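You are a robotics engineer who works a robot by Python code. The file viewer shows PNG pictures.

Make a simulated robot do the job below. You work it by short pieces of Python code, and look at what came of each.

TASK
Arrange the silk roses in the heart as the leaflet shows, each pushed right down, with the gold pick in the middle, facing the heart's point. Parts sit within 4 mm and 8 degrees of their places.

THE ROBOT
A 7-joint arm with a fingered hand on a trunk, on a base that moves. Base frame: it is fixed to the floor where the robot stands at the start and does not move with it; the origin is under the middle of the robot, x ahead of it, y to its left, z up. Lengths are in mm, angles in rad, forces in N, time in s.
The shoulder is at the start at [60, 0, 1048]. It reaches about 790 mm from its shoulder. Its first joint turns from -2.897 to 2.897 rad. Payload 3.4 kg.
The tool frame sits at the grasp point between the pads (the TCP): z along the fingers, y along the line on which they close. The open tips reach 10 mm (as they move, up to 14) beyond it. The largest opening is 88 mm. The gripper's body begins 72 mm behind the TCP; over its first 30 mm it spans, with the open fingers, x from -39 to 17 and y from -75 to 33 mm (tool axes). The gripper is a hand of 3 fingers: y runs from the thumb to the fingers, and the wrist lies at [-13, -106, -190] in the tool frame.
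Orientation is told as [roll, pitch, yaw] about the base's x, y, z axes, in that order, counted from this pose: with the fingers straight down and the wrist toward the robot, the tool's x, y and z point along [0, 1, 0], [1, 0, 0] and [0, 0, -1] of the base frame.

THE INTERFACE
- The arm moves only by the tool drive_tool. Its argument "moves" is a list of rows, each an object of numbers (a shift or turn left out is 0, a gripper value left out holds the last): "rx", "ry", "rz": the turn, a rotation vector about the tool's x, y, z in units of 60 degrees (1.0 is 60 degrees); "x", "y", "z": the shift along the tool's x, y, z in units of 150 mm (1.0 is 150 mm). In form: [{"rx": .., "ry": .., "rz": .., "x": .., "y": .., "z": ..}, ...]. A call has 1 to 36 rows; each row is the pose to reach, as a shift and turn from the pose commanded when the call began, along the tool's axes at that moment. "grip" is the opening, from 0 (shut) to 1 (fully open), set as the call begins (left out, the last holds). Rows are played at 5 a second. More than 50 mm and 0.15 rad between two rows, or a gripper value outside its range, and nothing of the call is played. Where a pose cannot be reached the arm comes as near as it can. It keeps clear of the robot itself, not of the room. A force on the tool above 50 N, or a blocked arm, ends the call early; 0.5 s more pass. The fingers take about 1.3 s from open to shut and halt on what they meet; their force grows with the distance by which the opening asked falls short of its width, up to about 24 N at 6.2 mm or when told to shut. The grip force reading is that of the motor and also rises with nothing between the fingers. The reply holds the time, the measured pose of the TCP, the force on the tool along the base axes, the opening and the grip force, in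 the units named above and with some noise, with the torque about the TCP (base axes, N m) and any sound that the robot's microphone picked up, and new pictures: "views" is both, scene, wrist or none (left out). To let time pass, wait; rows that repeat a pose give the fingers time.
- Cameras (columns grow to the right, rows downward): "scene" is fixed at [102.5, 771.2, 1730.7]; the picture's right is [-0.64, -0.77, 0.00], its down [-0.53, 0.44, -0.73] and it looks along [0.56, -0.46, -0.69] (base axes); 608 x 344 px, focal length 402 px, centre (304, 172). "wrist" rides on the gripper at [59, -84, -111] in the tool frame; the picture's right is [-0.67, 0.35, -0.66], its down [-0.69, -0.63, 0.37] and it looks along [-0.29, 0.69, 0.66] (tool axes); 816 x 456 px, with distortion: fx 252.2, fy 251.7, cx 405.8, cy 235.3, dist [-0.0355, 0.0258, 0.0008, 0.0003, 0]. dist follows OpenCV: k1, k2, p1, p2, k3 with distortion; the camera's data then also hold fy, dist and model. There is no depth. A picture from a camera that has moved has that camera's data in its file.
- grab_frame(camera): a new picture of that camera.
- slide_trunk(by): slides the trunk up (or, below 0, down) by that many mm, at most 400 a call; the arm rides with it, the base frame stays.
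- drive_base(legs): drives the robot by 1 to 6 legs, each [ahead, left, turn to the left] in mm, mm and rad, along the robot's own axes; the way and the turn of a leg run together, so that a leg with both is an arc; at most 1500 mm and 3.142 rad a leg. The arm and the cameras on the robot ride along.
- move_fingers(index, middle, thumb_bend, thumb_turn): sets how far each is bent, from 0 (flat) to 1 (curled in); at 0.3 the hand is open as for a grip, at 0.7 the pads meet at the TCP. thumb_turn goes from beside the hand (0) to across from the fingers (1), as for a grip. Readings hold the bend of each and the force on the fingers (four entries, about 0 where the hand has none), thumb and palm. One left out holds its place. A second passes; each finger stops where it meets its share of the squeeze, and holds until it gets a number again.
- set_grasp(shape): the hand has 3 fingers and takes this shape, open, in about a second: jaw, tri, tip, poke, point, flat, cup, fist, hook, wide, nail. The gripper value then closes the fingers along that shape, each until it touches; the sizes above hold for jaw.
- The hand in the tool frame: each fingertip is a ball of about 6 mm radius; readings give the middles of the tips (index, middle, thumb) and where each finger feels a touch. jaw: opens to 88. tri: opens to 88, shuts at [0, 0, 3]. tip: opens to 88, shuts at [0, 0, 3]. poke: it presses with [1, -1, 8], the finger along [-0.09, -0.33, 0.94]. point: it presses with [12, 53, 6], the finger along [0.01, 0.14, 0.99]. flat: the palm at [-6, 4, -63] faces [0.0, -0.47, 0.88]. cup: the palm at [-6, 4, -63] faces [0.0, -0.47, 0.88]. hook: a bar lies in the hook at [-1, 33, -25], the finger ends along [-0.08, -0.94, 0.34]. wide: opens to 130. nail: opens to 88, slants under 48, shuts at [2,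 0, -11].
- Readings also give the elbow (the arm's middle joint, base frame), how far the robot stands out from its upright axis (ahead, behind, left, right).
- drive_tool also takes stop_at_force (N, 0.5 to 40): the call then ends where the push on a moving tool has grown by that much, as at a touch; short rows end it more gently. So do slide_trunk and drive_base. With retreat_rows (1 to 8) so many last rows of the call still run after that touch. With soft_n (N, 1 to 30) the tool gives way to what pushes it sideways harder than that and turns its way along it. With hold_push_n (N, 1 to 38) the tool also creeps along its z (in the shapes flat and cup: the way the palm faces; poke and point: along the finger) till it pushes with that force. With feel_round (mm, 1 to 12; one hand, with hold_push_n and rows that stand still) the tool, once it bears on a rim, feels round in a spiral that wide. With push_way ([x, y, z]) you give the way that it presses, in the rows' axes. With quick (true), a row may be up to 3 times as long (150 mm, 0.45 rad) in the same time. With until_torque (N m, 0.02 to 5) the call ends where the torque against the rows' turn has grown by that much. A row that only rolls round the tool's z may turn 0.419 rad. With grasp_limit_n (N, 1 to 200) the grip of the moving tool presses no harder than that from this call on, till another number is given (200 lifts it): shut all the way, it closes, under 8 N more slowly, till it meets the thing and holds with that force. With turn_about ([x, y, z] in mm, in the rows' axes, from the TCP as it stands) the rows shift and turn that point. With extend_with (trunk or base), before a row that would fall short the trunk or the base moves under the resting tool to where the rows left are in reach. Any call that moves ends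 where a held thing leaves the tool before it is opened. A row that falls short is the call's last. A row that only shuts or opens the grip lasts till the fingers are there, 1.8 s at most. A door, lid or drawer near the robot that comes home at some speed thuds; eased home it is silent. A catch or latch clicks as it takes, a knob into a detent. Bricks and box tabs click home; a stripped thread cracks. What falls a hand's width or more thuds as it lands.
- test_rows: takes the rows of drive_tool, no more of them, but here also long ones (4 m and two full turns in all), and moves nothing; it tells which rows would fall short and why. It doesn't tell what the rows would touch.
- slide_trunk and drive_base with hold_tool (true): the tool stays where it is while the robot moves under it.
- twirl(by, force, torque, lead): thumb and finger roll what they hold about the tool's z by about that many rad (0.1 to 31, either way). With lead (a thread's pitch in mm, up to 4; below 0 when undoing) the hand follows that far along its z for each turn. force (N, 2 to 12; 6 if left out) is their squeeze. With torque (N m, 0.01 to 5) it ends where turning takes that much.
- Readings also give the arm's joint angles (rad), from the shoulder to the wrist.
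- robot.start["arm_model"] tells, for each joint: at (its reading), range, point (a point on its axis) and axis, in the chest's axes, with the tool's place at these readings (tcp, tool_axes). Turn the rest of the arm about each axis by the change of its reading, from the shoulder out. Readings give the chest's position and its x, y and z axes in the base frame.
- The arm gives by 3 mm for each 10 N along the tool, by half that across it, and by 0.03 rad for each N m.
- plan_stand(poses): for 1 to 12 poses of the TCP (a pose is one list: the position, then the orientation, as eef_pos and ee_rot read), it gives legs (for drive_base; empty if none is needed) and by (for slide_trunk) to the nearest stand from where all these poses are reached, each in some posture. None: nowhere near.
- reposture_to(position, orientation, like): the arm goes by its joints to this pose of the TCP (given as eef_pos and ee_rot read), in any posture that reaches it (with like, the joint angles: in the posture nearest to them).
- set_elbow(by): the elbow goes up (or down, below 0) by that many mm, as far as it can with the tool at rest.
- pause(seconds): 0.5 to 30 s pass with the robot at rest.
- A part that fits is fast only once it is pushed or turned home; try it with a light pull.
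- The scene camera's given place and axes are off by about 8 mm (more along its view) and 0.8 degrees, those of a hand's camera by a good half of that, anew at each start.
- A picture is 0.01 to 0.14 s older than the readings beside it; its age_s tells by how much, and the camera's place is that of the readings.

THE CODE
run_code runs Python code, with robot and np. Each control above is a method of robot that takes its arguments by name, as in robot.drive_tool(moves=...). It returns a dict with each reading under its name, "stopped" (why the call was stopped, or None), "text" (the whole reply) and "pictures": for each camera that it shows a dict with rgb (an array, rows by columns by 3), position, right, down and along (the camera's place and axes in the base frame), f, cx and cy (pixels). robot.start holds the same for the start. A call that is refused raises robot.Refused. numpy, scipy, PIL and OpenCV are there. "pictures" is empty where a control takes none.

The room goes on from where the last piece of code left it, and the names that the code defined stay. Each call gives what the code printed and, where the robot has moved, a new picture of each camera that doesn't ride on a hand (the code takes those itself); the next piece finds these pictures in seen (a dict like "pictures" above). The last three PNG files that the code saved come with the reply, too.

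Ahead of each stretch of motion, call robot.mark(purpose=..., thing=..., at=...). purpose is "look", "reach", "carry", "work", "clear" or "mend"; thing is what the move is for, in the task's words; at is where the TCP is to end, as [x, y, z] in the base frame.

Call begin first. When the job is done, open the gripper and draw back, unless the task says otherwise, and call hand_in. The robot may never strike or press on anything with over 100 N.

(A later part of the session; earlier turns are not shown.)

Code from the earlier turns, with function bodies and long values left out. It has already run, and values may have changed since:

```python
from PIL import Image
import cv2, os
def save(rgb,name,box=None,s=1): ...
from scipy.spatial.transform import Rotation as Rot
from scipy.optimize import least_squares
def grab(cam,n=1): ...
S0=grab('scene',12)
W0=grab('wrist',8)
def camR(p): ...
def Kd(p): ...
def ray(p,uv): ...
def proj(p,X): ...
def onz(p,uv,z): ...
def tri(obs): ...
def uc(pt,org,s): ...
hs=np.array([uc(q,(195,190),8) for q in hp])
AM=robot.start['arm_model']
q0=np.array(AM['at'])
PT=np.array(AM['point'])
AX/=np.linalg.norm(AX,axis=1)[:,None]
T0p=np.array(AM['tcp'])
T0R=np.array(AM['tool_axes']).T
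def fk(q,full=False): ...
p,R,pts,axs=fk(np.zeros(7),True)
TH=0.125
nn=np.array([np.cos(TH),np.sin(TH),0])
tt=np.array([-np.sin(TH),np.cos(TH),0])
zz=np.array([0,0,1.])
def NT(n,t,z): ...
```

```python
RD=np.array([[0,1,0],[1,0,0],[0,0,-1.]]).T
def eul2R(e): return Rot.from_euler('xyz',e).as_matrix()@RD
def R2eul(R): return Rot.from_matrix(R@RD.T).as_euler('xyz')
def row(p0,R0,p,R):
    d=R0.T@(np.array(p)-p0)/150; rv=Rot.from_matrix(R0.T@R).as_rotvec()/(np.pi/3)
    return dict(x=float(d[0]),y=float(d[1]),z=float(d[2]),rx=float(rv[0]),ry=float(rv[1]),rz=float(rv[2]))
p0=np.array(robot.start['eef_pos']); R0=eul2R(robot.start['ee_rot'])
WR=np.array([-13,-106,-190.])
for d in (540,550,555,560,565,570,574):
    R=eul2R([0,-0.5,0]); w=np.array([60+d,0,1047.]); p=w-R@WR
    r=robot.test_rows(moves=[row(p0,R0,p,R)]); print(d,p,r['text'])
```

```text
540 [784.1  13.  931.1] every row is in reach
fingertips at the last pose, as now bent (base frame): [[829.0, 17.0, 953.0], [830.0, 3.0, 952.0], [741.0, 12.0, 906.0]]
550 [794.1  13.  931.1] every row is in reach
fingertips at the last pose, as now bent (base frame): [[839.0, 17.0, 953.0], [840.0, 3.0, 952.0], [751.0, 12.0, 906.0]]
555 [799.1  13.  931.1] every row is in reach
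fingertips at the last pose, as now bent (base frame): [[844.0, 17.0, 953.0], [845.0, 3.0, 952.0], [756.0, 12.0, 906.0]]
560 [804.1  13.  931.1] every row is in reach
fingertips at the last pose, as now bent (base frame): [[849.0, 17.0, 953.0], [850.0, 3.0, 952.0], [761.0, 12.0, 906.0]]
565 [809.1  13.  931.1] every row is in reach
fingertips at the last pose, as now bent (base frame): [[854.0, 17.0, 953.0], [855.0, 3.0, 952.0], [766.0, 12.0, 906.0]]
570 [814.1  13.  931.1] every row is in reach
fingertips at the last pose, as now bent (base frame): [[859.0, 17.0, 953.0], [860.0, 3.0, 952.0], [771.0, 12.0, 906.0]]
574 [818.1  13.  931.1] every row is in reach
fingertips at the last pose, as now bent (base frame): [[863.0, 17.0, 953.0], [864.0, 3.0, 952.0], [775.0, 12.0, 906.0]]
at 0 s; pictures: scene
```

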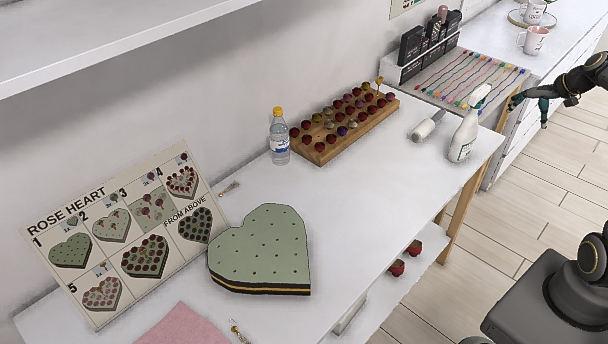

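```python
for d in (577,580,585,600):
    R=eul2R([0,-0.5,0]); w=np.array([60+d,0,1047.]); p=w-R@WR
    r=robot.test_rows(moves=[row(p0,R0,p,R)]); print(d,p,r['text'])
save(S0['rgb'],'a.png',(400,70,510,175),9)
save(W0['rgb'],'b.png',(320,150,520,300),6)
```

```text
577 [821.1  13.  931.1] would fall short: row 1 (row 1: the arm is stretched; short by 5.0 mm and 0.0 rad; no clear posture reaches the last pose from here; it does with the base 100.0 mm ahead and 0.0 to the left; with extend_with the robot looks for a place from which the rows are in reach)
fingertips at the last pose, as now bent (base frame): [[866.0, 17.0, 953.0], [867.0, 3.0, 952.0], [778.0, 12.0, 906.0]]
580 [824.1  13.  931.1] would fall short: row 1 (row 1: the arm is stretched; short by 9.0 mm and 0.0 rad; no clear posture reaches the last pose from here; it does with the base 100.0 mm ahead and 0.0 to the left; with extend_with the robot looks for a place from which the rows are in reach)
fingertips at the last pose, as now bent (base frame): [[869.0, 17.0, 953.0], [870.0, 3.0, 952.0], [781.0, 12.0, 906.0]]
585 [829.1  13.  931.1] would fall short: row 1 (row 1: the arm is stretched; short by 15.0 mm and 0.017 rad; no clear posture reaches the last pose from here; it does with the base 100.0 mm ahead and 0.0 to the left; with extend_with the robot looks for a place from which the rows are in reach)
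fingertips at the last pose, as now bent (base frame): [[874.0, 17.0, 953.0], [875.0, 3.0, 952.0], [786.0, 12.0, 906.0]]
600 [844.1  13.  931.1] would fall short: row 1 (row 1: the arm is stretched; short by 38.0 mm and 0.035 rad; no clear posture reaches the last pose from here; it does with the base 100.0 mm ahead and 0.0 to the left; with extend_with the robot looks for a place from which the rows are in reach)
fingertips at the last pose, as now bent (base frame): [[889.0, 17.0, 953.0], [890.0, 3.0, 952.0], [801.0, 12.0, 906.0]]
at 0 s; pictures: scene, a.png, b.png
```

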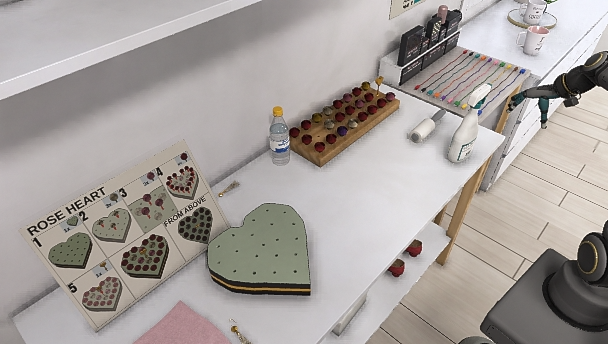

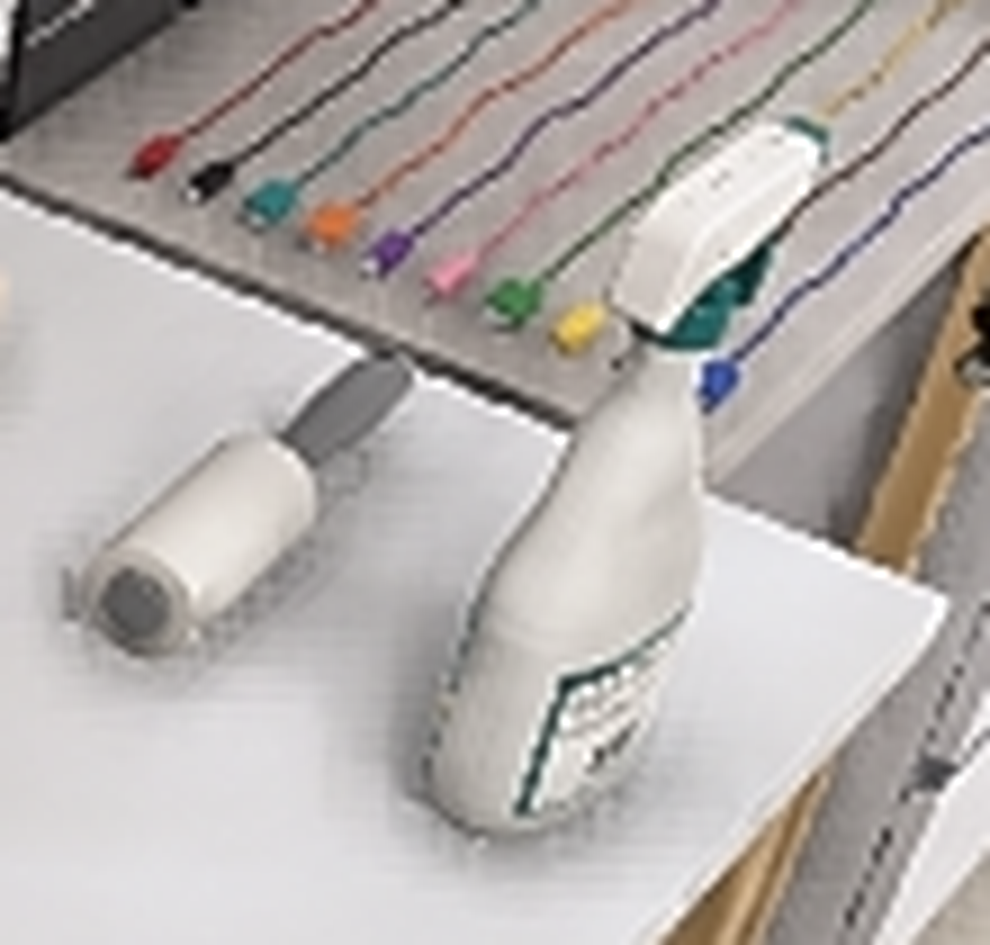

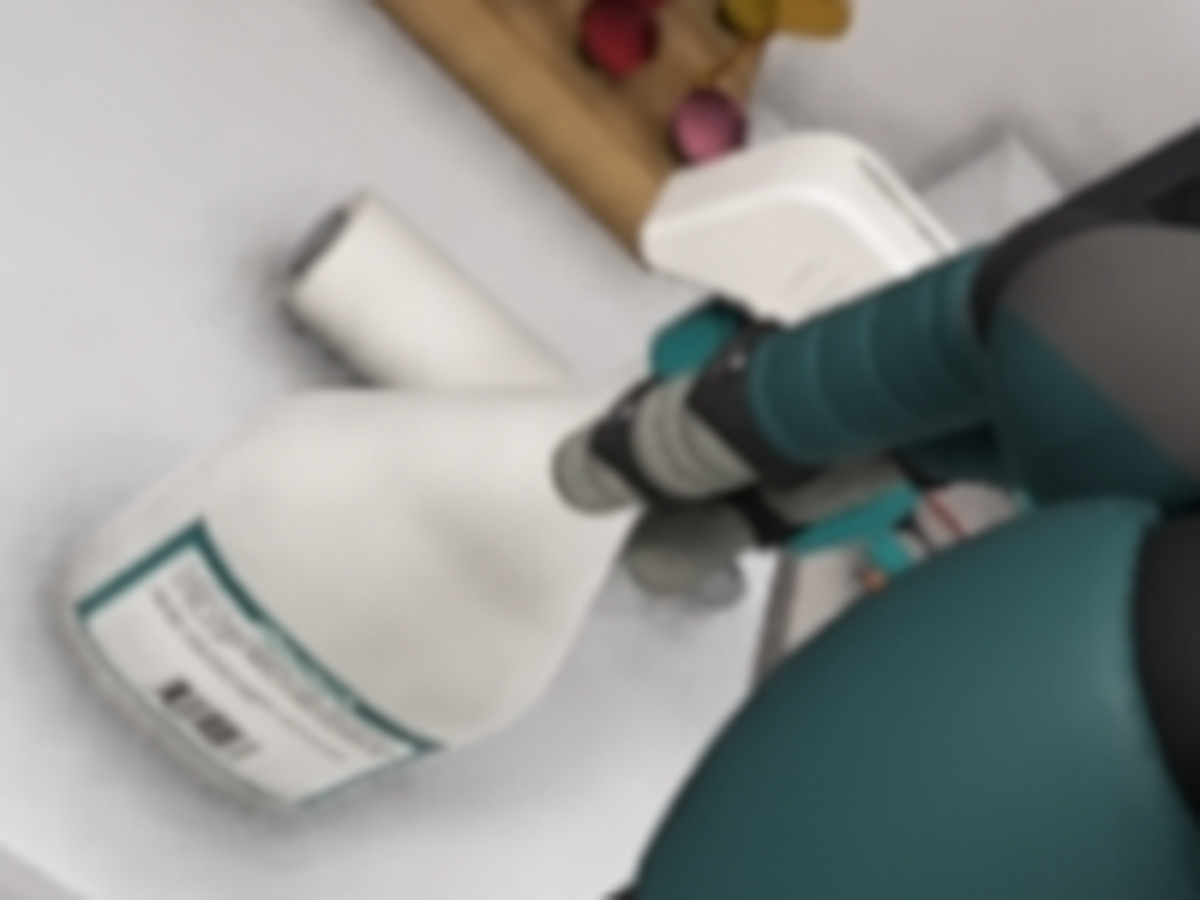

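```python
def toNT(X): X=np.array(X,float); return np.stack([X@nn,X@tt,X[...,2]],-1)
for a,b in (((640,322),(645,245)),((660,230),(820,160)),((566,683),(200,522)),((522,812),(80,610)),((692,612),(440,748))):
    X,e=tri([(S0,uc(a,(400,70),9)),(W0,uc(b,(320,150),6))]); print(X,toNT(X),e[0])
g=[robot.grab_frame(camera='wrist') for _ in range(10)]
np.set_printoptions(precision=4,suppress=True,linewidth=150)
print(g[0]['text'],g[0]['taken'])
print(np.array([np.r_[q['pictures']['wrist']['position'],q['pictures']['wrist']['along']] for q in g]))
print(R0.T@(W0['position']-p0)); print(R0.T@camR(W0))
print(np.std([q['pictures']['wrist']['rgb'].astype(float) for q in g],0).mean())
```

```text
[ 573.4 -289.6 1025.2] [ 532.8 -358.8 1025.2] 1.6680759626097712
[ 580.5 -296.1 1058.8] [ 539.1 -366.1 1058.8] 0.8453617638003283
[ 552.4 -278.4  887.8] [ 513.4 -345.1  887.8] 1.1693153264158995
[ 552.1 -279.3  824.2] [ 513.  -345.9  824.2] 0.815661587058641
[ 555.5 -367.   877.8] [ 505.4 -433.4  877.8] 4.628462343537169
taken 
[[ 325.4    -223.9    1183.3       0.6944   -0.2863   -0.6601]
 [ 325.4    -223.9    1183.3       0.6944   -0.2863   -0.6601]
 [ 325.4    -223.9    1183.3       0.6944   -0.2863   -0.6601]
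 [ 325.4    -223.9    1183.3       0.6944   -0.2863   -0.6601]
 [ 325.4    -223.9    1183.3       0.6944   -0.2863   -0.6601]
 [ 325.4    -223.9    1183.3       0.6944   -0.2863   -0.6601]
 [ 325.4    -223.9    1183.3       0.6944   -0.2863   -0.6601]
 [ 325.4    -223.9    1183.3       0.6944   -0.2863   -0.6601]
 [ 325.4    -223.9    1183.3       0.6944   -0.2863   -0.6601]
 [ 325.4    -223.9    1183.3       0.6944   -0.2863   -0.6601]]
[  59.194   -84.3507 -109.6566]
[[-0.6699 -0.6845 -0.2877]
 [ 0.3459 -0.6305  0.6948]
 [-0.657   0.3659  0.6592]]
5.695207062845621
at 0 s; pictures: none, as the robot has not moved
```

```python
from scipy.spatial.transform import Slerp
import pickle
np.set_printoptions(precision=1,suppress=True,linewidth=150)
LAST=dict(robot.start); LOG=[]
def brief(r):
    f=lambda k,d=1: np.round(np.array(r[k],float),d).tolist()
    print('t',r['time_s'],'stop',r['stopped'],'| NT',toNT(r['eef_pos']),'rot',f('ee_rot',3),'F',f('contact_force'),'M',f('moment',2),'w',r['grip_width'],'gf',r['finger_force'],f('finger forces'))
def keep(r):
    global LAST
    LAST=r; LOG.append({k:v for k,v in r.items() if k!='pictures'}); brief(r); return r
def cur(): return np.array(LAST['eef_pos'],float),eul2R(LAST['ee_rot'])
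def ori(yaw,tx=0,ty=0):
    # yaw in table frame (deg), tx: fingers forward, ty: lean about the closing line
    return Rot.from_euler('z',TH+np.radians(yaw)).as_matrix()@Rot.from_euler('y',-np.radians(tx)).as_matrix()@RD@Rot.from_euler('y',np.radians(ty)).as_matrix()
def curve(pts,rad,n=60):
    pts=[np.array(p,float) for p in pts]; out=[pts[0]]; idx=[0.]
    for i in range(1,len(pts)):
        a=out[-1]
        if i<len(pts)-1:
            u=pts[i]-pts[i-1]; v=pts[i+1]-pts[i]; lu,lv=np.linalg.norm(u),np.linalg.norm(v)
            r=rad[i-1]; r1,r2=(r,r) if np.isscalar(r) else r
            r1=min(r1,np.linalg.norm(pts[i]-a)); r2=min(r2,lv)
            b=pts[i]-u/max(lu,1e-9)*r1; c=pts[i]+v/max(lv,1e-9)*r2
            out+= [a+(b-a)*s for s in np.linspace(0,1,n)[1:]]
            out+= [(1-s)**2*b+2*s*(1-s)*pts[i]+s*s*c for s in np.linspace(0,1,n)[1:]]
        else: out+=[a+(pts[i]-a)*s for s in np.linspace(0,1,n)[1:]]
    return np.array(out)
def plan(p0,R0,pts,R1,rad=(),vmax=42,wmax=0.13,acc=14,rspan=(0,1),v0=0,vend=0):
    P=curve([p0]+list(pts),rad); s=np.r_[0,np.cumsum(np.linalg.norm(np.diff(P,axis=0),axis=1))]
    k=np.r_[True,np.diff(s)>1e-9]; P=P[k]; s=s[k]; L=s[-1]
    ss=np.linspace(0,L,600); P=np.stack([np.interp(ss,s,P[:,j]) for j in range(3)],1)
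    a,b=rspan
    if a>1 or b>1 or b<0: a=a/L; b=(b/L if b>1 else 1+b/L if b<=0 else b)
    u=np.clip((ss/L-a)/(b-a),0,1); u=0.5*u+0.5*(3*u*u-2*u**3)
    rv=Rot.from_matrix(R0.T@R1).as_rotvec(); ang=np.linalg.norm(rv); ds=ss[1]
    v=np.minimum(vmax,wmax/np.maximum(np.gradient(u,ds)*ang,1e-9))
    kap=np.linalg.norm(np.gradient(np.gradient(P,ds,axis=0),ds,axis=0),axis=1)
    v=np.minimum(v,np.sqrt(1.5*acc/np.maximum(kap,1e-6)).clip(8,None))
    v[0]=min(v[0],max(v0,0.5)); v[-1]=min(v[-1],max(vend,0.5))
    for i in range(1,len(v)): v[i]=min(v[i],np.sqrt(v[i-1]**2+2*acc*ds))
    for i in range(len(v)-2,-1,-1): v[i]=min(v[i],np.sqrt(v[i+1]**2+2*acc*ds))
    T=np.r_[0,np.cumsum(2*ds/(v[1:]+v[:-1]))]; N=int(np.ceil(T[-1]))
    sq=np.interp(np.arange(1,N+1)/N*T[-1],T,ss)
    return [(np.array([np.interp(x,ss,P[:,j]) for j in range(3)]),R0@Rot.from_rotvec(rv*np.interp(x,ss,u)).as_matrix()) for x in sq]
def go(pts,R1,rad=(),grip=None,views='none',test=False,pk={},**kw):
    p0,R0=cur(); ps=plan(p0,R0,pts,R1,rad,**pk); rows=[row(p0,R0,p,R) for p,R in ps]
    t=robot.test_rows(moves=rows[:36])['text']
    if test or not t.startswith('every row'): print(len(rows),'rows',t); return ps
    if grip is not None: kw['grip']=grip
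    return keep(robot.drive_tool(moves=rows,views=views,**kw))
Rs=Rot.from_euler('z',-TH).as_matrix()@ori(0,15)
robot.mark(purpose='reach',thing='white rose',at=[495,-20,980])
r=go([[495,-20,980]],Rs,grip=0.56)
print(r['text'])
W1=grab('wrist',8); S1=grab('scene',8)
save(W1['rgb'],'a.png',None,1.6)
uv=proj(S1,[r['eef_pos']])[0]; save(S1['rgb'],'b.png',(int(uv[0])-30,int(uv[1])-70,int(uv[0])+90,int(uv[1])+30),9)
```

```text
t 3.0 stop None | NT [487.8 -82.8 978.8] rot [-0.002, -0.259, -0.003] F [-0.1, 0.0, 0.0] M [0.01, -0.04, 0.01] w 50.3 gf 0.1 [0.0, 0.1, 0.0, 0.0, 0.0, 0.1]
time_s: 3.0
eef_pos: [494.3, -21.3, 978.8]
ee_rot: [-0.002, -0.259, -0.003]
contact_force: [-0.1, 0.0, 0.0]
moment: [0.01, -0.04, 0.01]
grip_width: 50.3
finger_force: 0.1
shape: jaw
bend: [0.47, 0.47, 0.46, 1.0]
finger forces: [0.0, 0.1, 0.0, 0.0, 0.0, 0.1]
fingertips: [[4.8, 29.7, 4.3], [-8.7, 30.6, 3.1], [0.6, -30.9, 2.9]]
joint angles: [0.349, -0.033, 0.23, 2.3, 1.855, 0.101, -1.923]
elbow: [87.2, -1.7, 1306.9]
joints allow a turn about the tool's z of: [0.0, -3.665]
trunk travel left (down, up): [-521.0, 69.0]
robot x, y, heading: [-2.3, -3.8, 0.004]
stands out: [543.0, 245.0, 237.0, 236.0]
chest position: [-0.5, 0.9, 1046.4]
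chest axes: [[1.0, 0.0, 0.0005], [0.0, 1.0, -0.0005], [-0.0005, 0.0005, 1.0]]
at 3 s; pictures: scene, a.png, b.png
```

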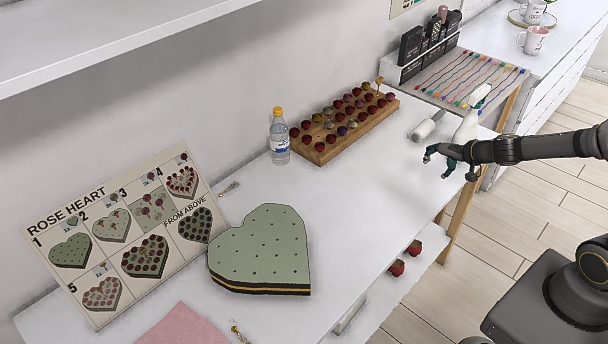

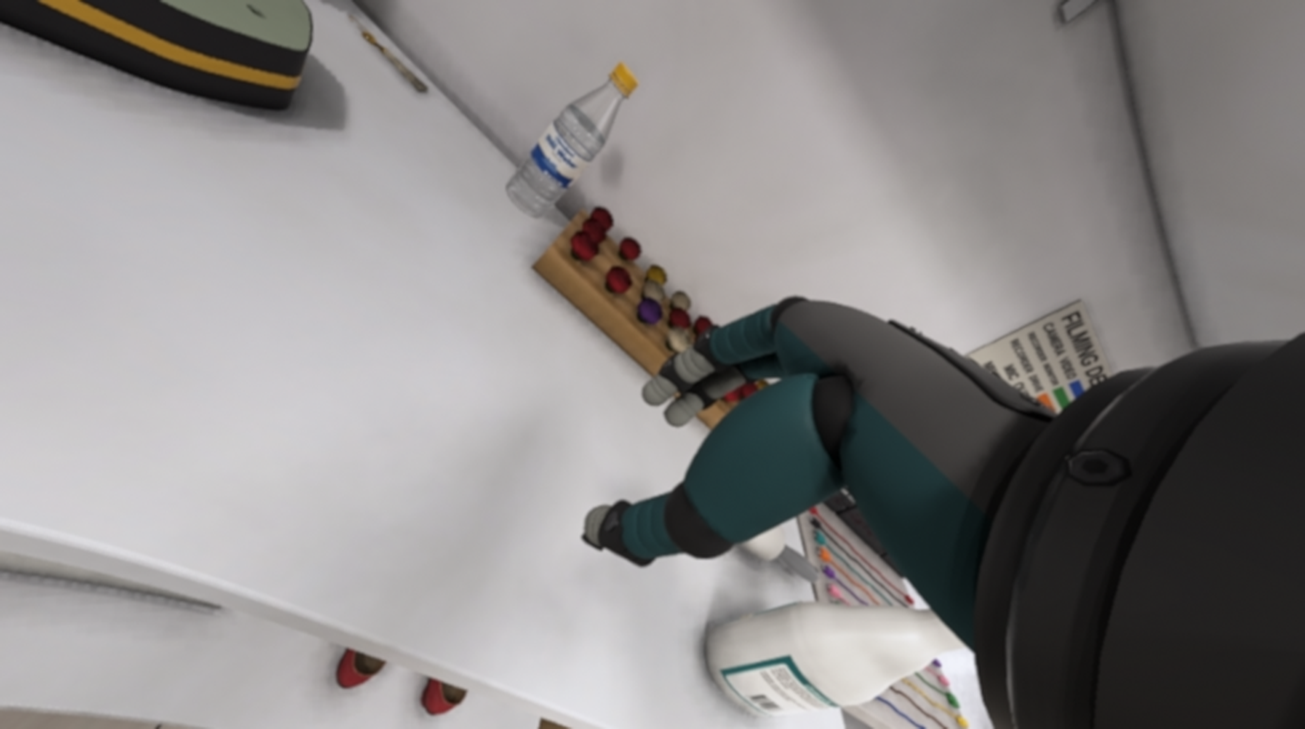

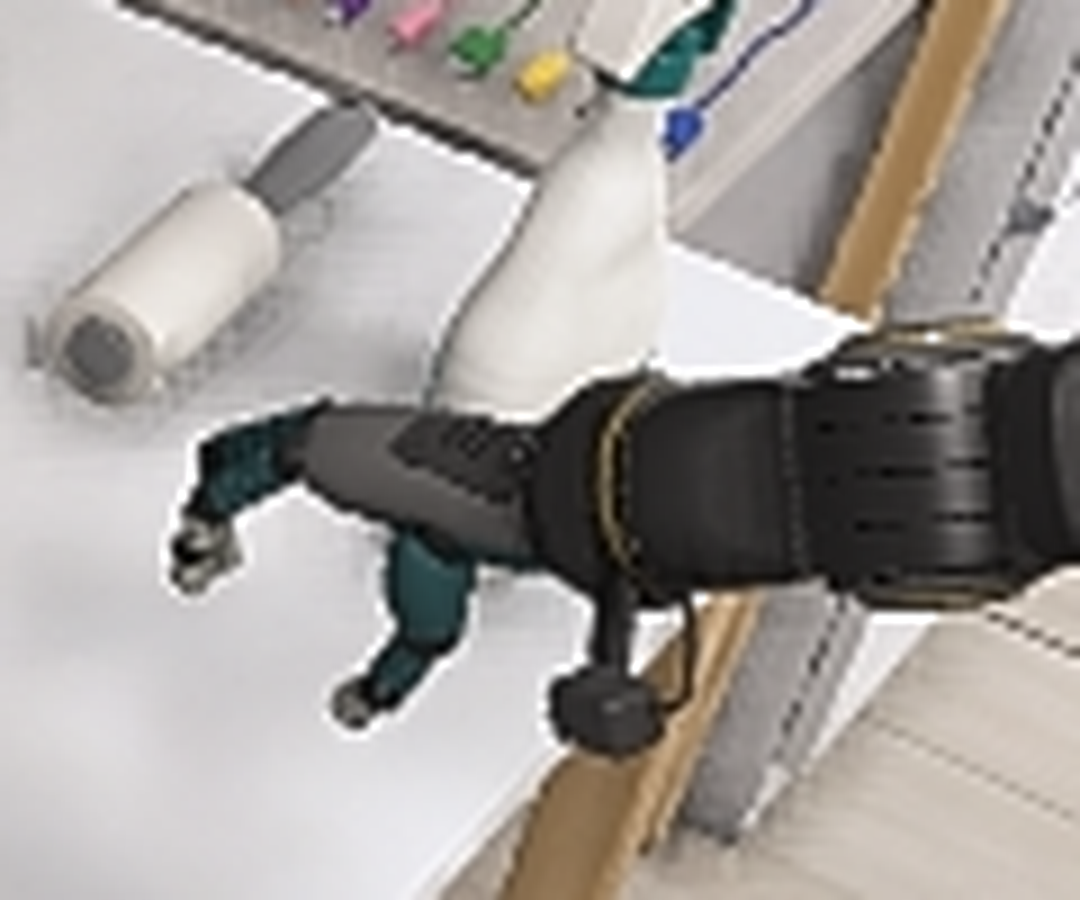

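```python
p1,R1=cur()
np.set_printoptions(precision=3,suppress=True,linewidth=150)
print(R1.T@(W1['position']-p1)); print(R1.T@camR(W1))
CP=np.array([59,-84,-111.]); CR=R0.T@camR(W0)
def toolcam(p): 
    q=dict(p); q['position']=CP; q['right'],q['down'],q['along']=CR.T; return q
TC=toolcam(W1)
im=Image.fromarray(W1['rgb'].astype(np.uint8)).crop((340,170,560,370)).resize((1100,1000),Image.BICUBIC)
from PIL import ImageDraw
d=ImageDraw.Draw(im)
for q in LAST['fingertips']+[[0,0,0]]:
    u=(proj(TC,[q])[0]+0.5-[340,170])*5; d.ellipse([u[0]-4,u[1]-4,u[0]+4,u[1]+4],outline='red')
im.save('a.png')
save(W1['rgb'],'b.png',(0,0,280,90),4.5)
```

```text
[  59.947  -84.409 -111.348]
[[-0.672 -0.685 -0.283]
 [ 0.348 -0.628  0.696]
 [-0.654  0.369  0.66 ]]
at 3 s; pictures: a.png, b.png
```

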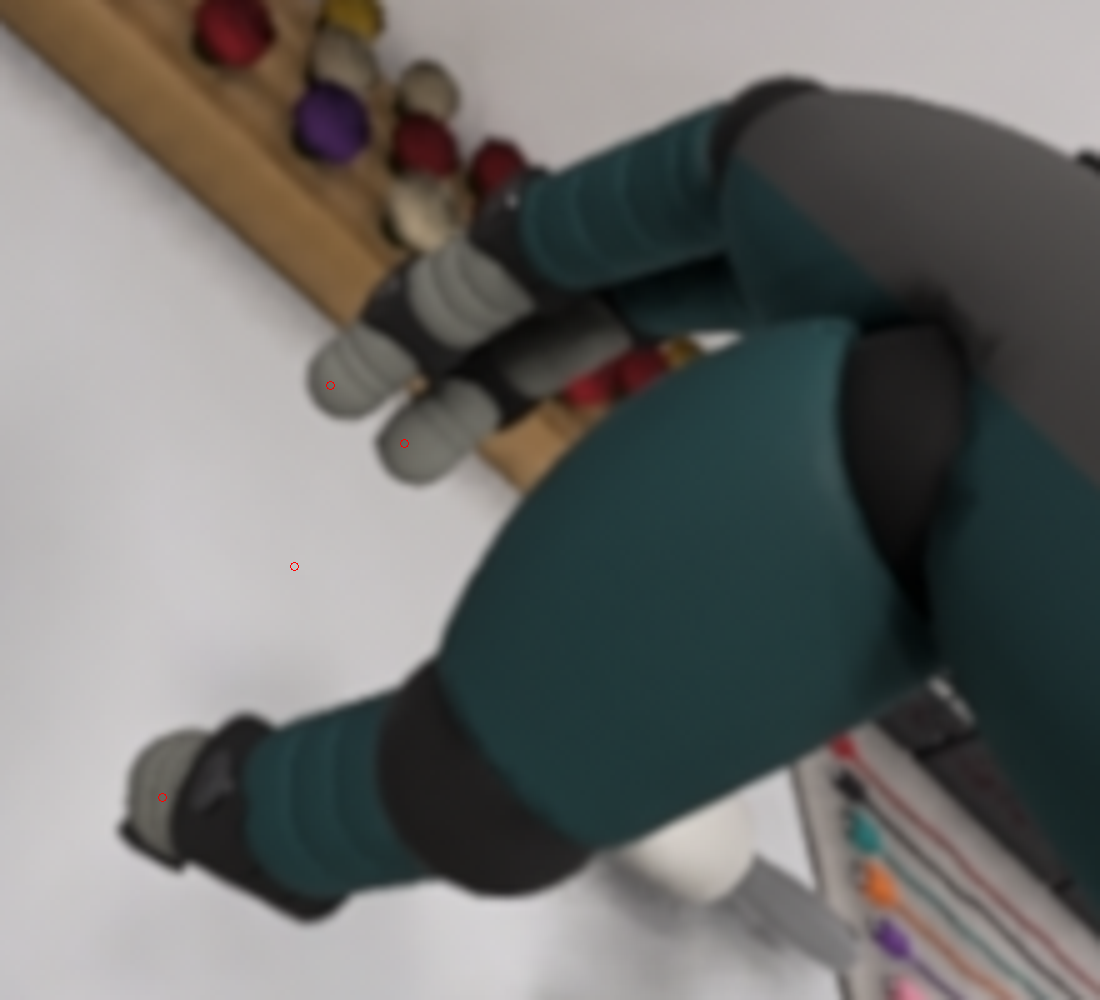

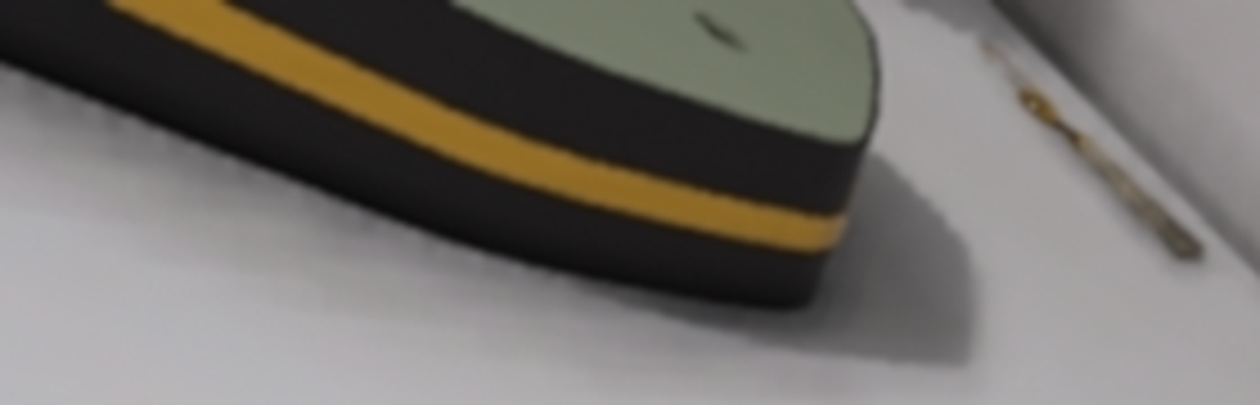

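```python
np.set_printoptions(precision=1,suppress=True,linewidth=150)
def onx(uv,x):
    v=ray(TC,uv)[0]; t=(x-CP[0])/v[0]; return CP+t*v,t*(v@CR[:,2])
for nm,pt,x,rp in [('i tip',(347,378),4.8,40),('i dip',(415,325),6,48),('i pip',(520,235),8,55),('i mcp',(770,160),11,75),('m tip',(419,443),-8.7,40),('t tip',(180,785),0.6,56),('t ip',(280,820),0.6,100),('t mcp',(490,770),0.6,120),('t mid',(660,590),0.6,200)]:
    X,dep=onx(uc(pt,(340,170),5),x); print(nm,X,'r',round(rp/5/252*dep,1))
print(tri([(S0,hs[1]),(W1,uc((718,30),(0,0),4.5))]))
# side view from the scene camera
def sc_onx(uv,x):
    v=R1.T@ray(S1,uv)[0]; o=R1.T@(S1['position']-p1); return o+v*(x-o[0])/v[0]
org=(int(uv[0])-30,int(uv[1])-70)
for nm,pt,x in [('i tip',(190,575),5),('i dip',(188,548),6),('i pip',(205,505),8),('i mcp',(290,455),11),('t tip',(350,705),0),('t ip',(385,690),0),('t mcp',(430,635),0),('t base',(430,545),0),('cam',(605,710),59)]:
    print(nm,sc_onx(uc(pt,org,9),x))
```

```text
i tip [ 4.8 29.3  0.8] r 5.3
i dip [  6.   31.6 -12.3] r 6.1
i pip [  8.   36.2 -30.2] r 6.6
i mcp [ 11.   16.7 -68.5] r 6.7
m tip [-8.7 29.1 -0.5] r 5.4
t tip [  0.6 -29.7   0.7] r 5.7
t ip [  0.6 -36.1 -19.3] r 8.8
t mcp [  0.6 -34.8 -43.8] r 9.1
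t mid [  0.6 -20.9 -56.6] r 15.3
(array([721.8, 329.2, 857.7]), [np.float64(2.3423416500847885), np.float64(2.3423416500848013)])
i tip [ 5. 32.  2.]
i dip [ 6. 37. -7.]
i pip [  8.   39.6 -27.4]
i mcp [ 11.   26.2 -68.8]
t tip [  0.  -29.3   0.5]
t ip [  0.  -34.7 -14.2]
t mcp [ -0.  -34.9 -43.1]
t base [ -0.  -19.1 -69.1]
cam [  59.   -93.2 -124.6]
at 3 s; pictures: none, as the robot has not moved
```

```python
def chain(pts,k=4):
    pts=np.array(pts,float); return np.concatenate([np.linspace(pts[i],pts[i+1],k,endpoint=False) for i in range(len(pts)-1)]+[pts[-1:]])
def hand(h):
    e=30-h
    ix=chain([(5,h,2,6),(6,h+3+.15*e,-11,6.5),(8,h+7+.4*e,-30,7),(11,20,-68,9)])
    md=chain([(-9,h,2,6),(-10,h+3+.15*e,-11,6.5),(-11,h+7+.4*e,-30,7),(-14,20,-68,9)])
    th=chain([(0,-h,2,6),(0,-h-5.5-.15*e,-17,8.5),(0,-35+.4*e,-43,10),(0,-20,-65,15)])
    return np.r_[ix,md,th,[(59,-88,-118,27),(-13,-106,-190,48),(-13,-64,-134,44),(-8,-20,-90,28)]]
GC=np.array([-1.5,0,2.])   # rose centre in the tool frame
def W(q): q=np.array(q,float); return q[...,0:1]*nn+q[...,1:2]*tt+q[...,2:3]*zz
HZ=856; HOLE=onz(S0,hs,HZ); print(toNT(HOLE))
RACK={(r,c):NT(877+60*r,-50-60*c,860) for r in range(3) for c in range(8)}
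def arm(p,R,sh):
    w=p+R@WR; d=w-sh; D=np.linalg.norm(d)
    if D>574: return D,0,None,w
    u=d/D; up=zz-u*u[2]; up/=np.linalg.norm(up); a=(262.6**2-312.6**2+D*D)/(2*D)
    e=sh+a*u+np.sqrt(max(262.6**2-a*a,0))*up; f=(w-e)/312.6
    side=np.cross(up,u); f=Rot.from_rotvec(side*0.11).apply(f)
    return D,np.arccos(np.clip(f@(R@np.array([0,.602,.798])),-1,1)),e,w
def clear(c,R,nb,floor,h=27,RR=17.5):
    H=hand(h); X=c+(H[:,:3]-GC)@R.T
    m=(X[:,2]-H[:,3]-floor).min()
    if len(nb): m=min(m,(np.linalg.norm(X[:,None]-np.array(nb)[None],axis=2)-H[:,3:4]-RR).min())
    return m
def bestyaw(c,nb,floor,tx,ty,sh,yaws,Dmax=565,h=27):
    out=[]
    for y in yaws:
        R=ori(y,tx,ty); D,q6,e,w=arm(c-R@GC,R,sh); D2=arm(c-R@GC+45*zz,R,sh)[0]
        if max(D,D2)>Dmax: continue
        out.append((round(clear(c,R,nb,floor,h),1),y,round(D),round(q6,2)))
    return sorted(out,reverse=True)
occ=set(RACK)-{(1,1),(1,7)}
for ts in (-60,-110,-160):
    sh=NT(265,ts,1030)
    for k,gone in (((0,3),[]),((1,2),[(0,3)]),((2,3),[(0,3),(1,2)])):
        nb=[RACK[j] for j in occ if j!=k and j not in gone]
        res=[]
        for tx in (0,10,15,20,25,30,35):
            b=bestyaw(RACK[k],nb,838,tx,0,sh,range(-60,61,5))
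            if b: res.append((tx,)+tuple(float(x) for x in b[0]))
        print(ts,k,res)
    for hI in (3,13,10):
        c=HOLE[hI]+20*zz
        print(ts,'hole',hI,[tx for tx in (0,10,15,20,25,30,35) if bestyaw(c,[],HZ,tx,0,sh,range(0,90,5))])
```

```text
[[798.2 266.8 856. ]
 [755.8 237.6 856. ]
 [799.4 317.5 856. ]
 [751.4 293.  856. ]
 [707.6 250.8 856. ]
 [800.7 390.1 856. ]
 [763.3 354.6 856. ]
 [702.  319.7 856. ]
 [666.8 281.2 856. ]
 [799.7 441.2 856. ]
 [752.8 417.5 856. ]
 [717.1 356.3 856. ]
 [703.7 392.  856. ]
 [667.4 356.  856. ]
 [633.  319.6 856. ]
 [759.1 471.9 856. ]
 [710.  460.4 856. ]
 [669.7 430.2 856. ]
 [634.3 394.6 856. ]
 [598.  357.8 856. ]]
-60 (0, 3) [(0, 13.9, -45.0, 539.0, 0.7), (10, 11.3, -30.0, 499.0, 0.29), (15, 9.0, 35.0, 562.0, 1.01), (20, 6.8, 35.0, 556.0, 1.0), (25, 4.6, 35.0, 552.0, 1.01), (30, 2.5, 40.0, 565.0, 1.15), (35, 0.5, 40.0, 564.0, 1.18)]
-60 (1, 2) [(10, 11.3, -30.0, 549.0, 0.51), (15, 9.0, -30.0, 536.0, 0.42), (20, 6.8, -30.0, 525.0, 0.38), (25, 4.6, -25.0, 510.0, 0.33), (30, 2.5, 30.0, 561.0, 0.84), (35, 0.5, 30.0, 557.0, 0.87)]
-60 (2, 3) [(35, 0.5, -25.0, 562.0, 0.27)]
-60 hole 3 [0, 10, 15, 20, 25, 30, 35]
-60 hole 13 [0, 10, 15, 20, 25, 30, 35]
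-60 hole 10 [10, 15, 20, 25, 30, 35]
-110 (0, 3) [(0, 13.9, -45.0, 532.0, 0.72), (10, 11.3, 40.0, 558.0, 1.0), (15, 9.0, 40.0, 552.0, 0.99), (20, 6.8, 45.0, 560.0, 1.1), (25, 4.6, 45.0, 557.0, 1.12), (30, 2.5, 45.0, 556.0, 1.15), (35, 0.5, 45.0, 555.0, 1.19)]
-110 (1, 2) [(10, 11.3, -30.0, 547.0, 0.56), (15, 9.0, -30.0, 535.0, 0.49), (20, 6.8, -30.0, 524.0, 0.46), (25, 4.6, 35.0, 562.0, 0.84), (30, 2.5, 35.0, 557.0, 0.85), (35, 0.5, 35.0, 553.0, 0.88)]
-110 (2, 3) [(30, 2.5, -25.0, 562.0, 0.32), (35, 0.5, -25.0, 556.0, 0.36)]
-110 hole 3 [0, 10, 15, 20, 25, 30, 35]
-110 hole 13 [0, 10, 15, 20, 25, 30, 35]
-110 hole 10 [20, 25, 30, 35]
-160 (0, 3) [(0, 13.9, -45.0, 529.0, 0.76), (10, 11.3, 50.0, 563.0, 1.1), (15, 9.0, 50.0, 558.0, 1.09), (20, 6.8, 50.0, 554.0, 1.1), (25, 4.6, 50.0, 551.0, 1.12), (30, 2.5, 50.0, 550.0, 1.15), (35, 0.5, 50.0, 549.0, 1.19)]
-160 (1, 2) [(10, 11.3, -30.0, 549.0, 0.63), (15, 9.0, -30.0, 538.0, 0.56), (20, 6.8, 35.0, 556.0, 0.74), (25, 4.6, 40.0, 561.0, 0.85), (30, 2.5, 40.0, 556.0, 0.86), (35, 0.5, 40.0, 553.0, 0.9)]
-160 (2, 3) [(25, 2.1, -20.0, 563.0, 0.31), (30, 2.5, -25.0, 560.0, 0.4), (35, 0.5, -25.0, 554.0, 0.44)]
-160 hole 3 [0, 10, 15, 20, 25, 30, 35]
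-160 hole 13 [0, 10, 15, 20, 25, 30, 35]
-160 hole 10 [35]
at 3 s; pictures: none, as the robot has not moved
```

```python
robot.mark(purpose='reach',thing='white rose',at=NT(700,-171,979).tolist())
r=keep(robot.drive_base(legs=[[214.4,-137.5,0.125]]))
print(r['text']); print(toNT(r['chest position']))
W2=grab('wrist',8); S2=grab('scene',8)
save(W2['rgb'],'a.png',None,1.6)
save(W2['rgb'],'b.png',(280,30,480,290),4.5)
```

```text
t 5.0 stop None | NT [ 700.5 -169.5  980.3] rot [-0.001, -0.262, 0.124] F [0.0, -0.5, 0.6] M [-0.01, -0.01, 0.04] w 50.3 gf 0.1 [0.0, 0.0, 0.1, 0.1, 0.0, 0.0]
time_s: 5.0
eef_pos: [716.2, -80.8, 980.3]
ee_rot: [-0.001, -0.262, 0.124]
contact_force: [0.0, -0.5, 0.6]
moment: [-0.01, -0.01, 0.04]
grip_width: 50.3
finger_force: 0.1
shape: jaw
bend: [0.47, 0.47, 0.46, 1.0]
finger forces: [0.0, 0.0, 0.1, 0.1, 0.0, 0.0]
fingertips: [[4.8, 29.7, 4.3], [-8.7, 30.6, 3.1], [0.6, -30.9, 2.9]]
joint angles: [0.349, -0.033, 0.229, 2.299, 1.845, 0.103, -1.915]
elbow: [310.5, -112.1, 1308.8]
trunk travel left (down, up): [-521.0, 69.0]
robot x, y, heading: [219.1, -121.5, 0.124]
stands out: [543.0, 271.0, 275.0, 281.0]
chest position: [221.9, -122.4, 1048.0]
chest axes: [[0.9922, 0.1246, 0.0009], [-0.1246, 0.9922, -0.0007], [-0.0009, 0.0006, 1.0]]
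[ 204.9 -149.1 1048. ]
at 5 s; pictures: scene, a.png, b.png
```

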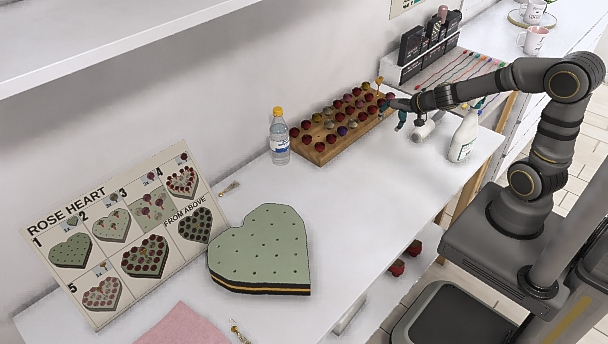

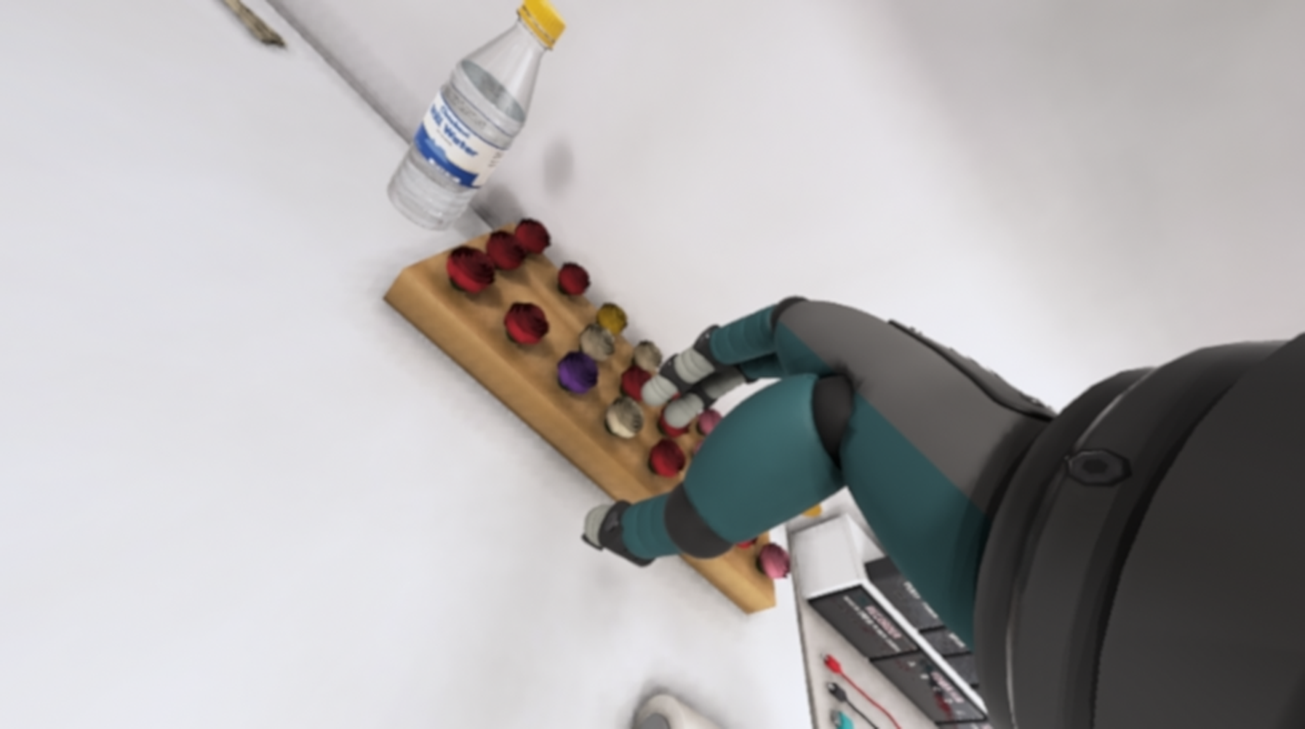

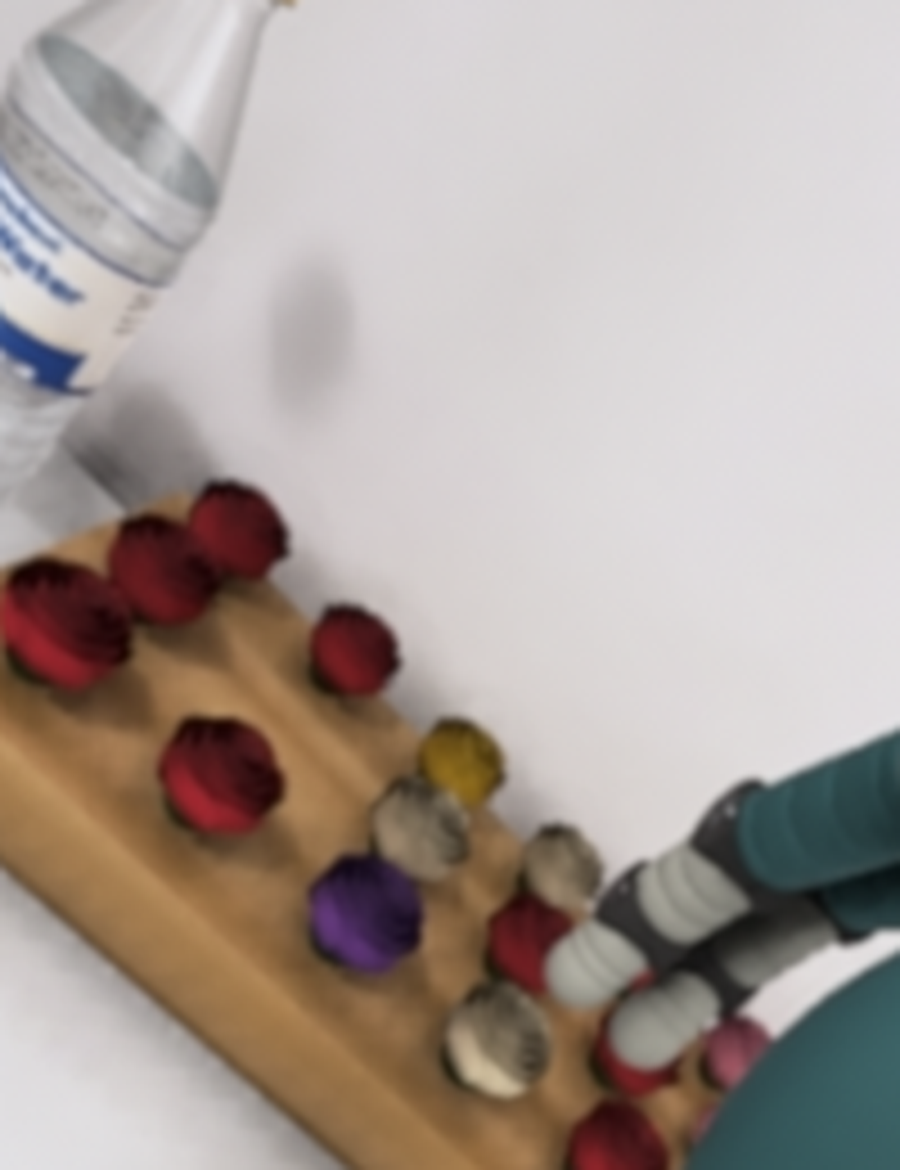

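```python
from scipy.ndimage import map_coordinates, gaussian_filter
p2,R2=cur()
np.set_printoptions(precision=3,suppress=True,linewidth=150)
print(R2.T@(W2['position']-p2)); print(R2.T@camR(W2))
np.set_printoptions(precision=1,suppress=True,linewidth=150)
COL={}
for r_,s_ in enumerate(['RRVWRRRP','R.WRRPRG','RRYWRPRY']):
    for c_,ch in enumerate(s_): COL[(r_,c_)]=ch
# hand mask in the wrist picture (generous)
HM=np.zeros((456,816),np.uint8)
cv2.fillPoly(HM,[(np.array([(630,385),(665,335),(715,312),(790,283),(900,305),(1060,390),(1130,355),(1305,325),(1305,729),(960,729),(960,660),(835,505),(725,570),(640,578),(570,545),(580,495),(665,475),(690,435),(655,435)])/1.6).astype(np.int32)],1)
def samp(img,uv): return np.stack([map_coordinates(img[...,k],[uv[...,1],uv[...,0]],order=1,mode='nearest') for k in range(3)],-1)
def silhouette(p,c,others,col,hm=None,RR=17.5,na=48):
    v=c-p['position']; D=np.linalg.norm(v); v=v/D
    e1=np.cross(v,zz); e1/=np.linalg.norm(e1); e2=np.cross(e1,v)
    an=np.arange(na)*2*np.pi/na; rs=np.linspace(0.5,1.5,61)*RR
    dirs=np.cos(an)[:,None]*e1+np.sin(an)[:,None]*e2
    X=c+dirs[:,None]*rs[None,:,None]; uv=proj(p,X).reshape(na,-1,2); I=samp(p['rgb'],uv)
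    f={'R':I[...,1],'P':I[...,1]-0.5*I[...,2]-0.3*I[...,0],'V':I[...,1]-I[...,2]*0.6,'W':I[...,0]-1.1*I[...,2],'Y':I[...,2]}[col]
    out=[]
    for i in range(na):
        g=np.gradient(gaussian_filter(f[i],1.5)); j=8+np.argmax(g[8:-8])
        if g[j]<0.5: continue
        m=g[max(j-4,0):j+5].clip(0)**2; rr=(m*rs[max(j-4,0):j+5]).sum()/m.sum()
        x=c+dirs[i]*(rr+2); u=proj(p,[x])[0]
        if not(2<u[0]<p['rgb'].shape[1]-3 and 2<u[1]<p['rgb'].shape[0]-3): continue
        if hm is not None and hm[int(u[1]),int(u[0])]: continue
        w=(x-p['position']); w/=np.linalg.norm(w)
        if len(others) and np.linalg.norm(np.cross(np.array(others)-p['position'],w),axis=1).min()<RR+2: continue
        out.append((an[i],rr))
    if len(out)<na*0.55: return None
    a,rr=np.array(out).T; P=np.c_[rr*np.cos(a),rr*np.sin(a)]
    s=least_squares(lambda x:np.linalg.norm(P-x[:2],axis=1)-x[2],[0,0,RR],loss='soft_l1',f_scale=0.5)
    return proj(p,[c+s.x[0]*e1+s.x[1]*e2])[0],s.x,np.median(abs(s.fun)),len(out)
RACK0={}
for r_ in range(3):
    for c_ in range(8): RACK0[(r_,c_)]=np.array([876.3,59.8,859.5])+c_*np.array([7.1,-59.2,0])+r_*np.array([59.0,7.5,0])
OB=[]
for nm,p,hm in (('S',S0,None),('W0',W0,HM),('W1',W1,HM),('W2',W2,HM)):
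    for k in sorted(occ):
        c=RACK0[k].copy(); o=[RACK0[j] for j in occ if j!=k]; s=None
        for it in range(3):
            s=silhouette(p,c,o,COL[k],hm)
            if s is None: break
            v=ray(p,s[0])[0]; c=p['position']+v*np.linalg.norm(c-p['position'])
        if s is not None:
            print(nm,k,COL[k],s[0],c-RACK0[k],'R %.1f res %.2f n %d'%(s[1][2],s[2],s[3])); OB.append((nm,k,s[0],s[1][2],s[2]))
```

```text
[  58.334  -84.433 -109.565]
[[-0.671 -0.684 -0.286]
 [ 0.348 -0.631  0.693]
 [-0.655  0.366  0.661]]
S (0, 0) R [319.3 146.3] [-1.9  0.8 -2.4] R 18.0 res 0.56 n 48
S (0, 1) R [330.7 138.3] [-1.7  1.  -2.4] R 18.1 res 0.58 n 48
S (0, 2) V [341.6 130.4] [-1.3  0.8 -1.9] R 18.0 res 0.53 n 48
S (0, 3) W [352.1 122.9] [-0.9  0.6 -1.4] R 16.8 res 1.18 n 46
S (0, 4) R [362.2 115.9] [-1.1  0.5 -1.6] R 17.8 res 0.88 n 48
S (0, 5) R [371.6 109.2] [-0.4  1.2 -1.8] R 18.5 res 0.78 n 48
S (0, 6) R [381.  102.4] [-0.2  0.5 -0.8] R 17.8 res 0.80 n 48
S (0, 7) P [389.9  96.2] [-0.2  0.5 -0.8] R 18.2 res 0.49 n 48
S (1, 0) R [306.4 138.9] [-2.1  0.9 -2.7] R 18.0 res 0.51 n 48
S (1, 2) W [329.1 123.4] [-1.6  0.1 -1.6] R 17.7 res 0.72 n 45
S (1, 3) R [339.5 116.5] [-1.4  0.6 -2. ] R 18.1 res 0.56 n 48
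S (1, 4) R [349.3 109.7] [-0.7  1.2 -2. ] R 18.0 res 0.80 n 48
S (1, 5) P [359.  103.2] [-0.5  1.1 -1.8] R 18.1 res 0.56 n 48
S (1, 6) R [368.3  96.7] [-0.1  0.9 -1.2] R 17.8 res 0.63 n 48
S (2, 0) R [293.7 132.1] [-2.   2.2 -3.7] R 18.7 res 0.73 n 48
S (2, 1) R [305.5 124.3] [-1.9  1.  -2.8] R 18.3 res 0.56 n 48
S (2, 2) Y [316.5 117.3] [-1.8  1.3 -3.2] R 18.8 res 0.70 n 48
S (2, 4) R [337.3 103.7] [-1.1  0.8 -2.1] R 18.0 res 0.71 n 48
S (2, 5) P [347.   97.3] [-0.5  0.9 -1.6] R 17.9 res 0.88 n 45
S (2, 6) R [356.2  91.3] [-0.1  1.3 -1.7] R 18.1 res 0.98 n 48
S (2, 7) Y [365.2  85.5] [ 0.   1.3 -1.7] R 17.8 res 0.59 n 48
W0 (0, 0) R [304.7  32.2] [ 0.9 -1.6  0.1] R 18.0 res 0.86 n 38
W0 (0, 1) R [328.1  56.8] [ 0.6 -1.   0.3] R 17.7 res 0.46 n 48
W0 (0, 2) V [350.2  79.2] [ 1.1 -1.2  1.3] R 17.8 res 0.57 n 36
W0 (0, 3) W [369.7 100.9] [ 0.1 -1.5 -0.3] R 19.3 res 0.88 n 33
W0 (0, 4) R [388.7 120. ] [ 0.5 -1.2  0.7] R 18.5 res 0.47 n 37
W0 (0, 5) R [406.1 138.3] [ 0.2 -1.3  0.5] R 18.2 res 0.72 n 37
W0 (0, 6) R [422.3 155.4] [ 0.1 -0.9  0.4] R 18.5 res 0.59 n 37
W0 (0, 7) P [437.3 170.9] [0.4 0.9 0.4] R 16.8 res 0.75 n 48
W0 (1, 0) R [318.5  27.5] [ 0.6 -1.4 -0.2] R 18.1 res 0.69 n 28
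W0 (2, 0) R [330.7  23.2] [ 0.6 -1.2  0.1] R 17.7 res 0.42 n 37
W0 (2, 1) R [350.7  45.4] [ 0.8 -1.7  0.4] R 17.4 res 0.43 n 48
W0 (2, 2) Y [368.6  66. ] [ 0.1 -1.5 -0.6] R 18.6 res 0.54 n 35
W0 (2, 4) R [401.9 102.6] [ 0.1 -1.6 -0. ] R 17.5 res 0.48 n 35
W0 (2, 5) P [417.2 118.9] [ 0.5 -1.2  1. ] R 17.0 res 0.44 n 35
W0 (2, 6) R [431.5 134.7] [ 0.4 -1.1  1. ] R 16.7 res 0.46 n 36
W0 (2, 7) Y [444.6 150. ] [-0.2 -1.2 -0.1] R 18.3 res 0.75 n 48
W1 (0, 0) R [364.8 153.6] [-0.   2.5  0.2] R 18.2 res 0.64 n 34
W1 (0, 1) R [385.9 175.1] [-0.2  2.1 -1. ] R 17.4 res 0.65 n 48
W1 (0, 2) V [405.6 194.6] [-0.1  1.8 -1.1] R 17.4 res 0.39 n 36
W1 (2, 0) R [375.2 137.4] [-0.5  2.  -1. ] R 17.6 res 0.42 n 33
W1 (2, 1) R [393.1 155.8] [-0.2  1.6 -0.7] R 17.2 res 0.57 n 48
W1 (2, 2) Y [409.6 172.9] [-0.   1.4 -0.7] R 17.4 res 0.69 n 33
W2 (0, 0) R [293.7 168.8] [-0.2  0.9  0.2] R 18.1 res 0.74 n 42
W2 (0, 1) R [328.4 202.5] [-0.3  1.5 -0.1] R 17.8 res 0.46 n 48
W2 (0, 2) V [360.8 232.5] [0.5 2.2 0.5] R 18.1 res 0.51 n 39
W2 (0, 3) W [389.5 261.1] [ 0.1  2.4 -0.8] R 18.6 res 0.53 n 35
W2 (0, 7) P [483.5 351. ] [ 0.9  2.1 -1.8] R 17.0 res 0.40 n 39
W2 (1, 0) R [315.8 156.8] [0.  0.8 0.5] R 17.8 res 0.51 n 28
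W2 (1, 2) W [372.6 213.9] [0.2 1.8 0.3] R 18.6 res 0.58 n 27
W2 (2, 0) R [331.8 148.3] [-0.6  0.8 -0.7] R 18.0 res 0.59 n 36
W2 (2, 1) R [357.8 174.8] [-0.3  0.9 -0.3] R 17.3 res 0.54 n 48
W2 (2, 2) Y [381.7 199.5] [-0.   1.4 -0.1] R 17.5 res 0.47 n 36
at 5 s; pictures: none, as the robot has not moved
```

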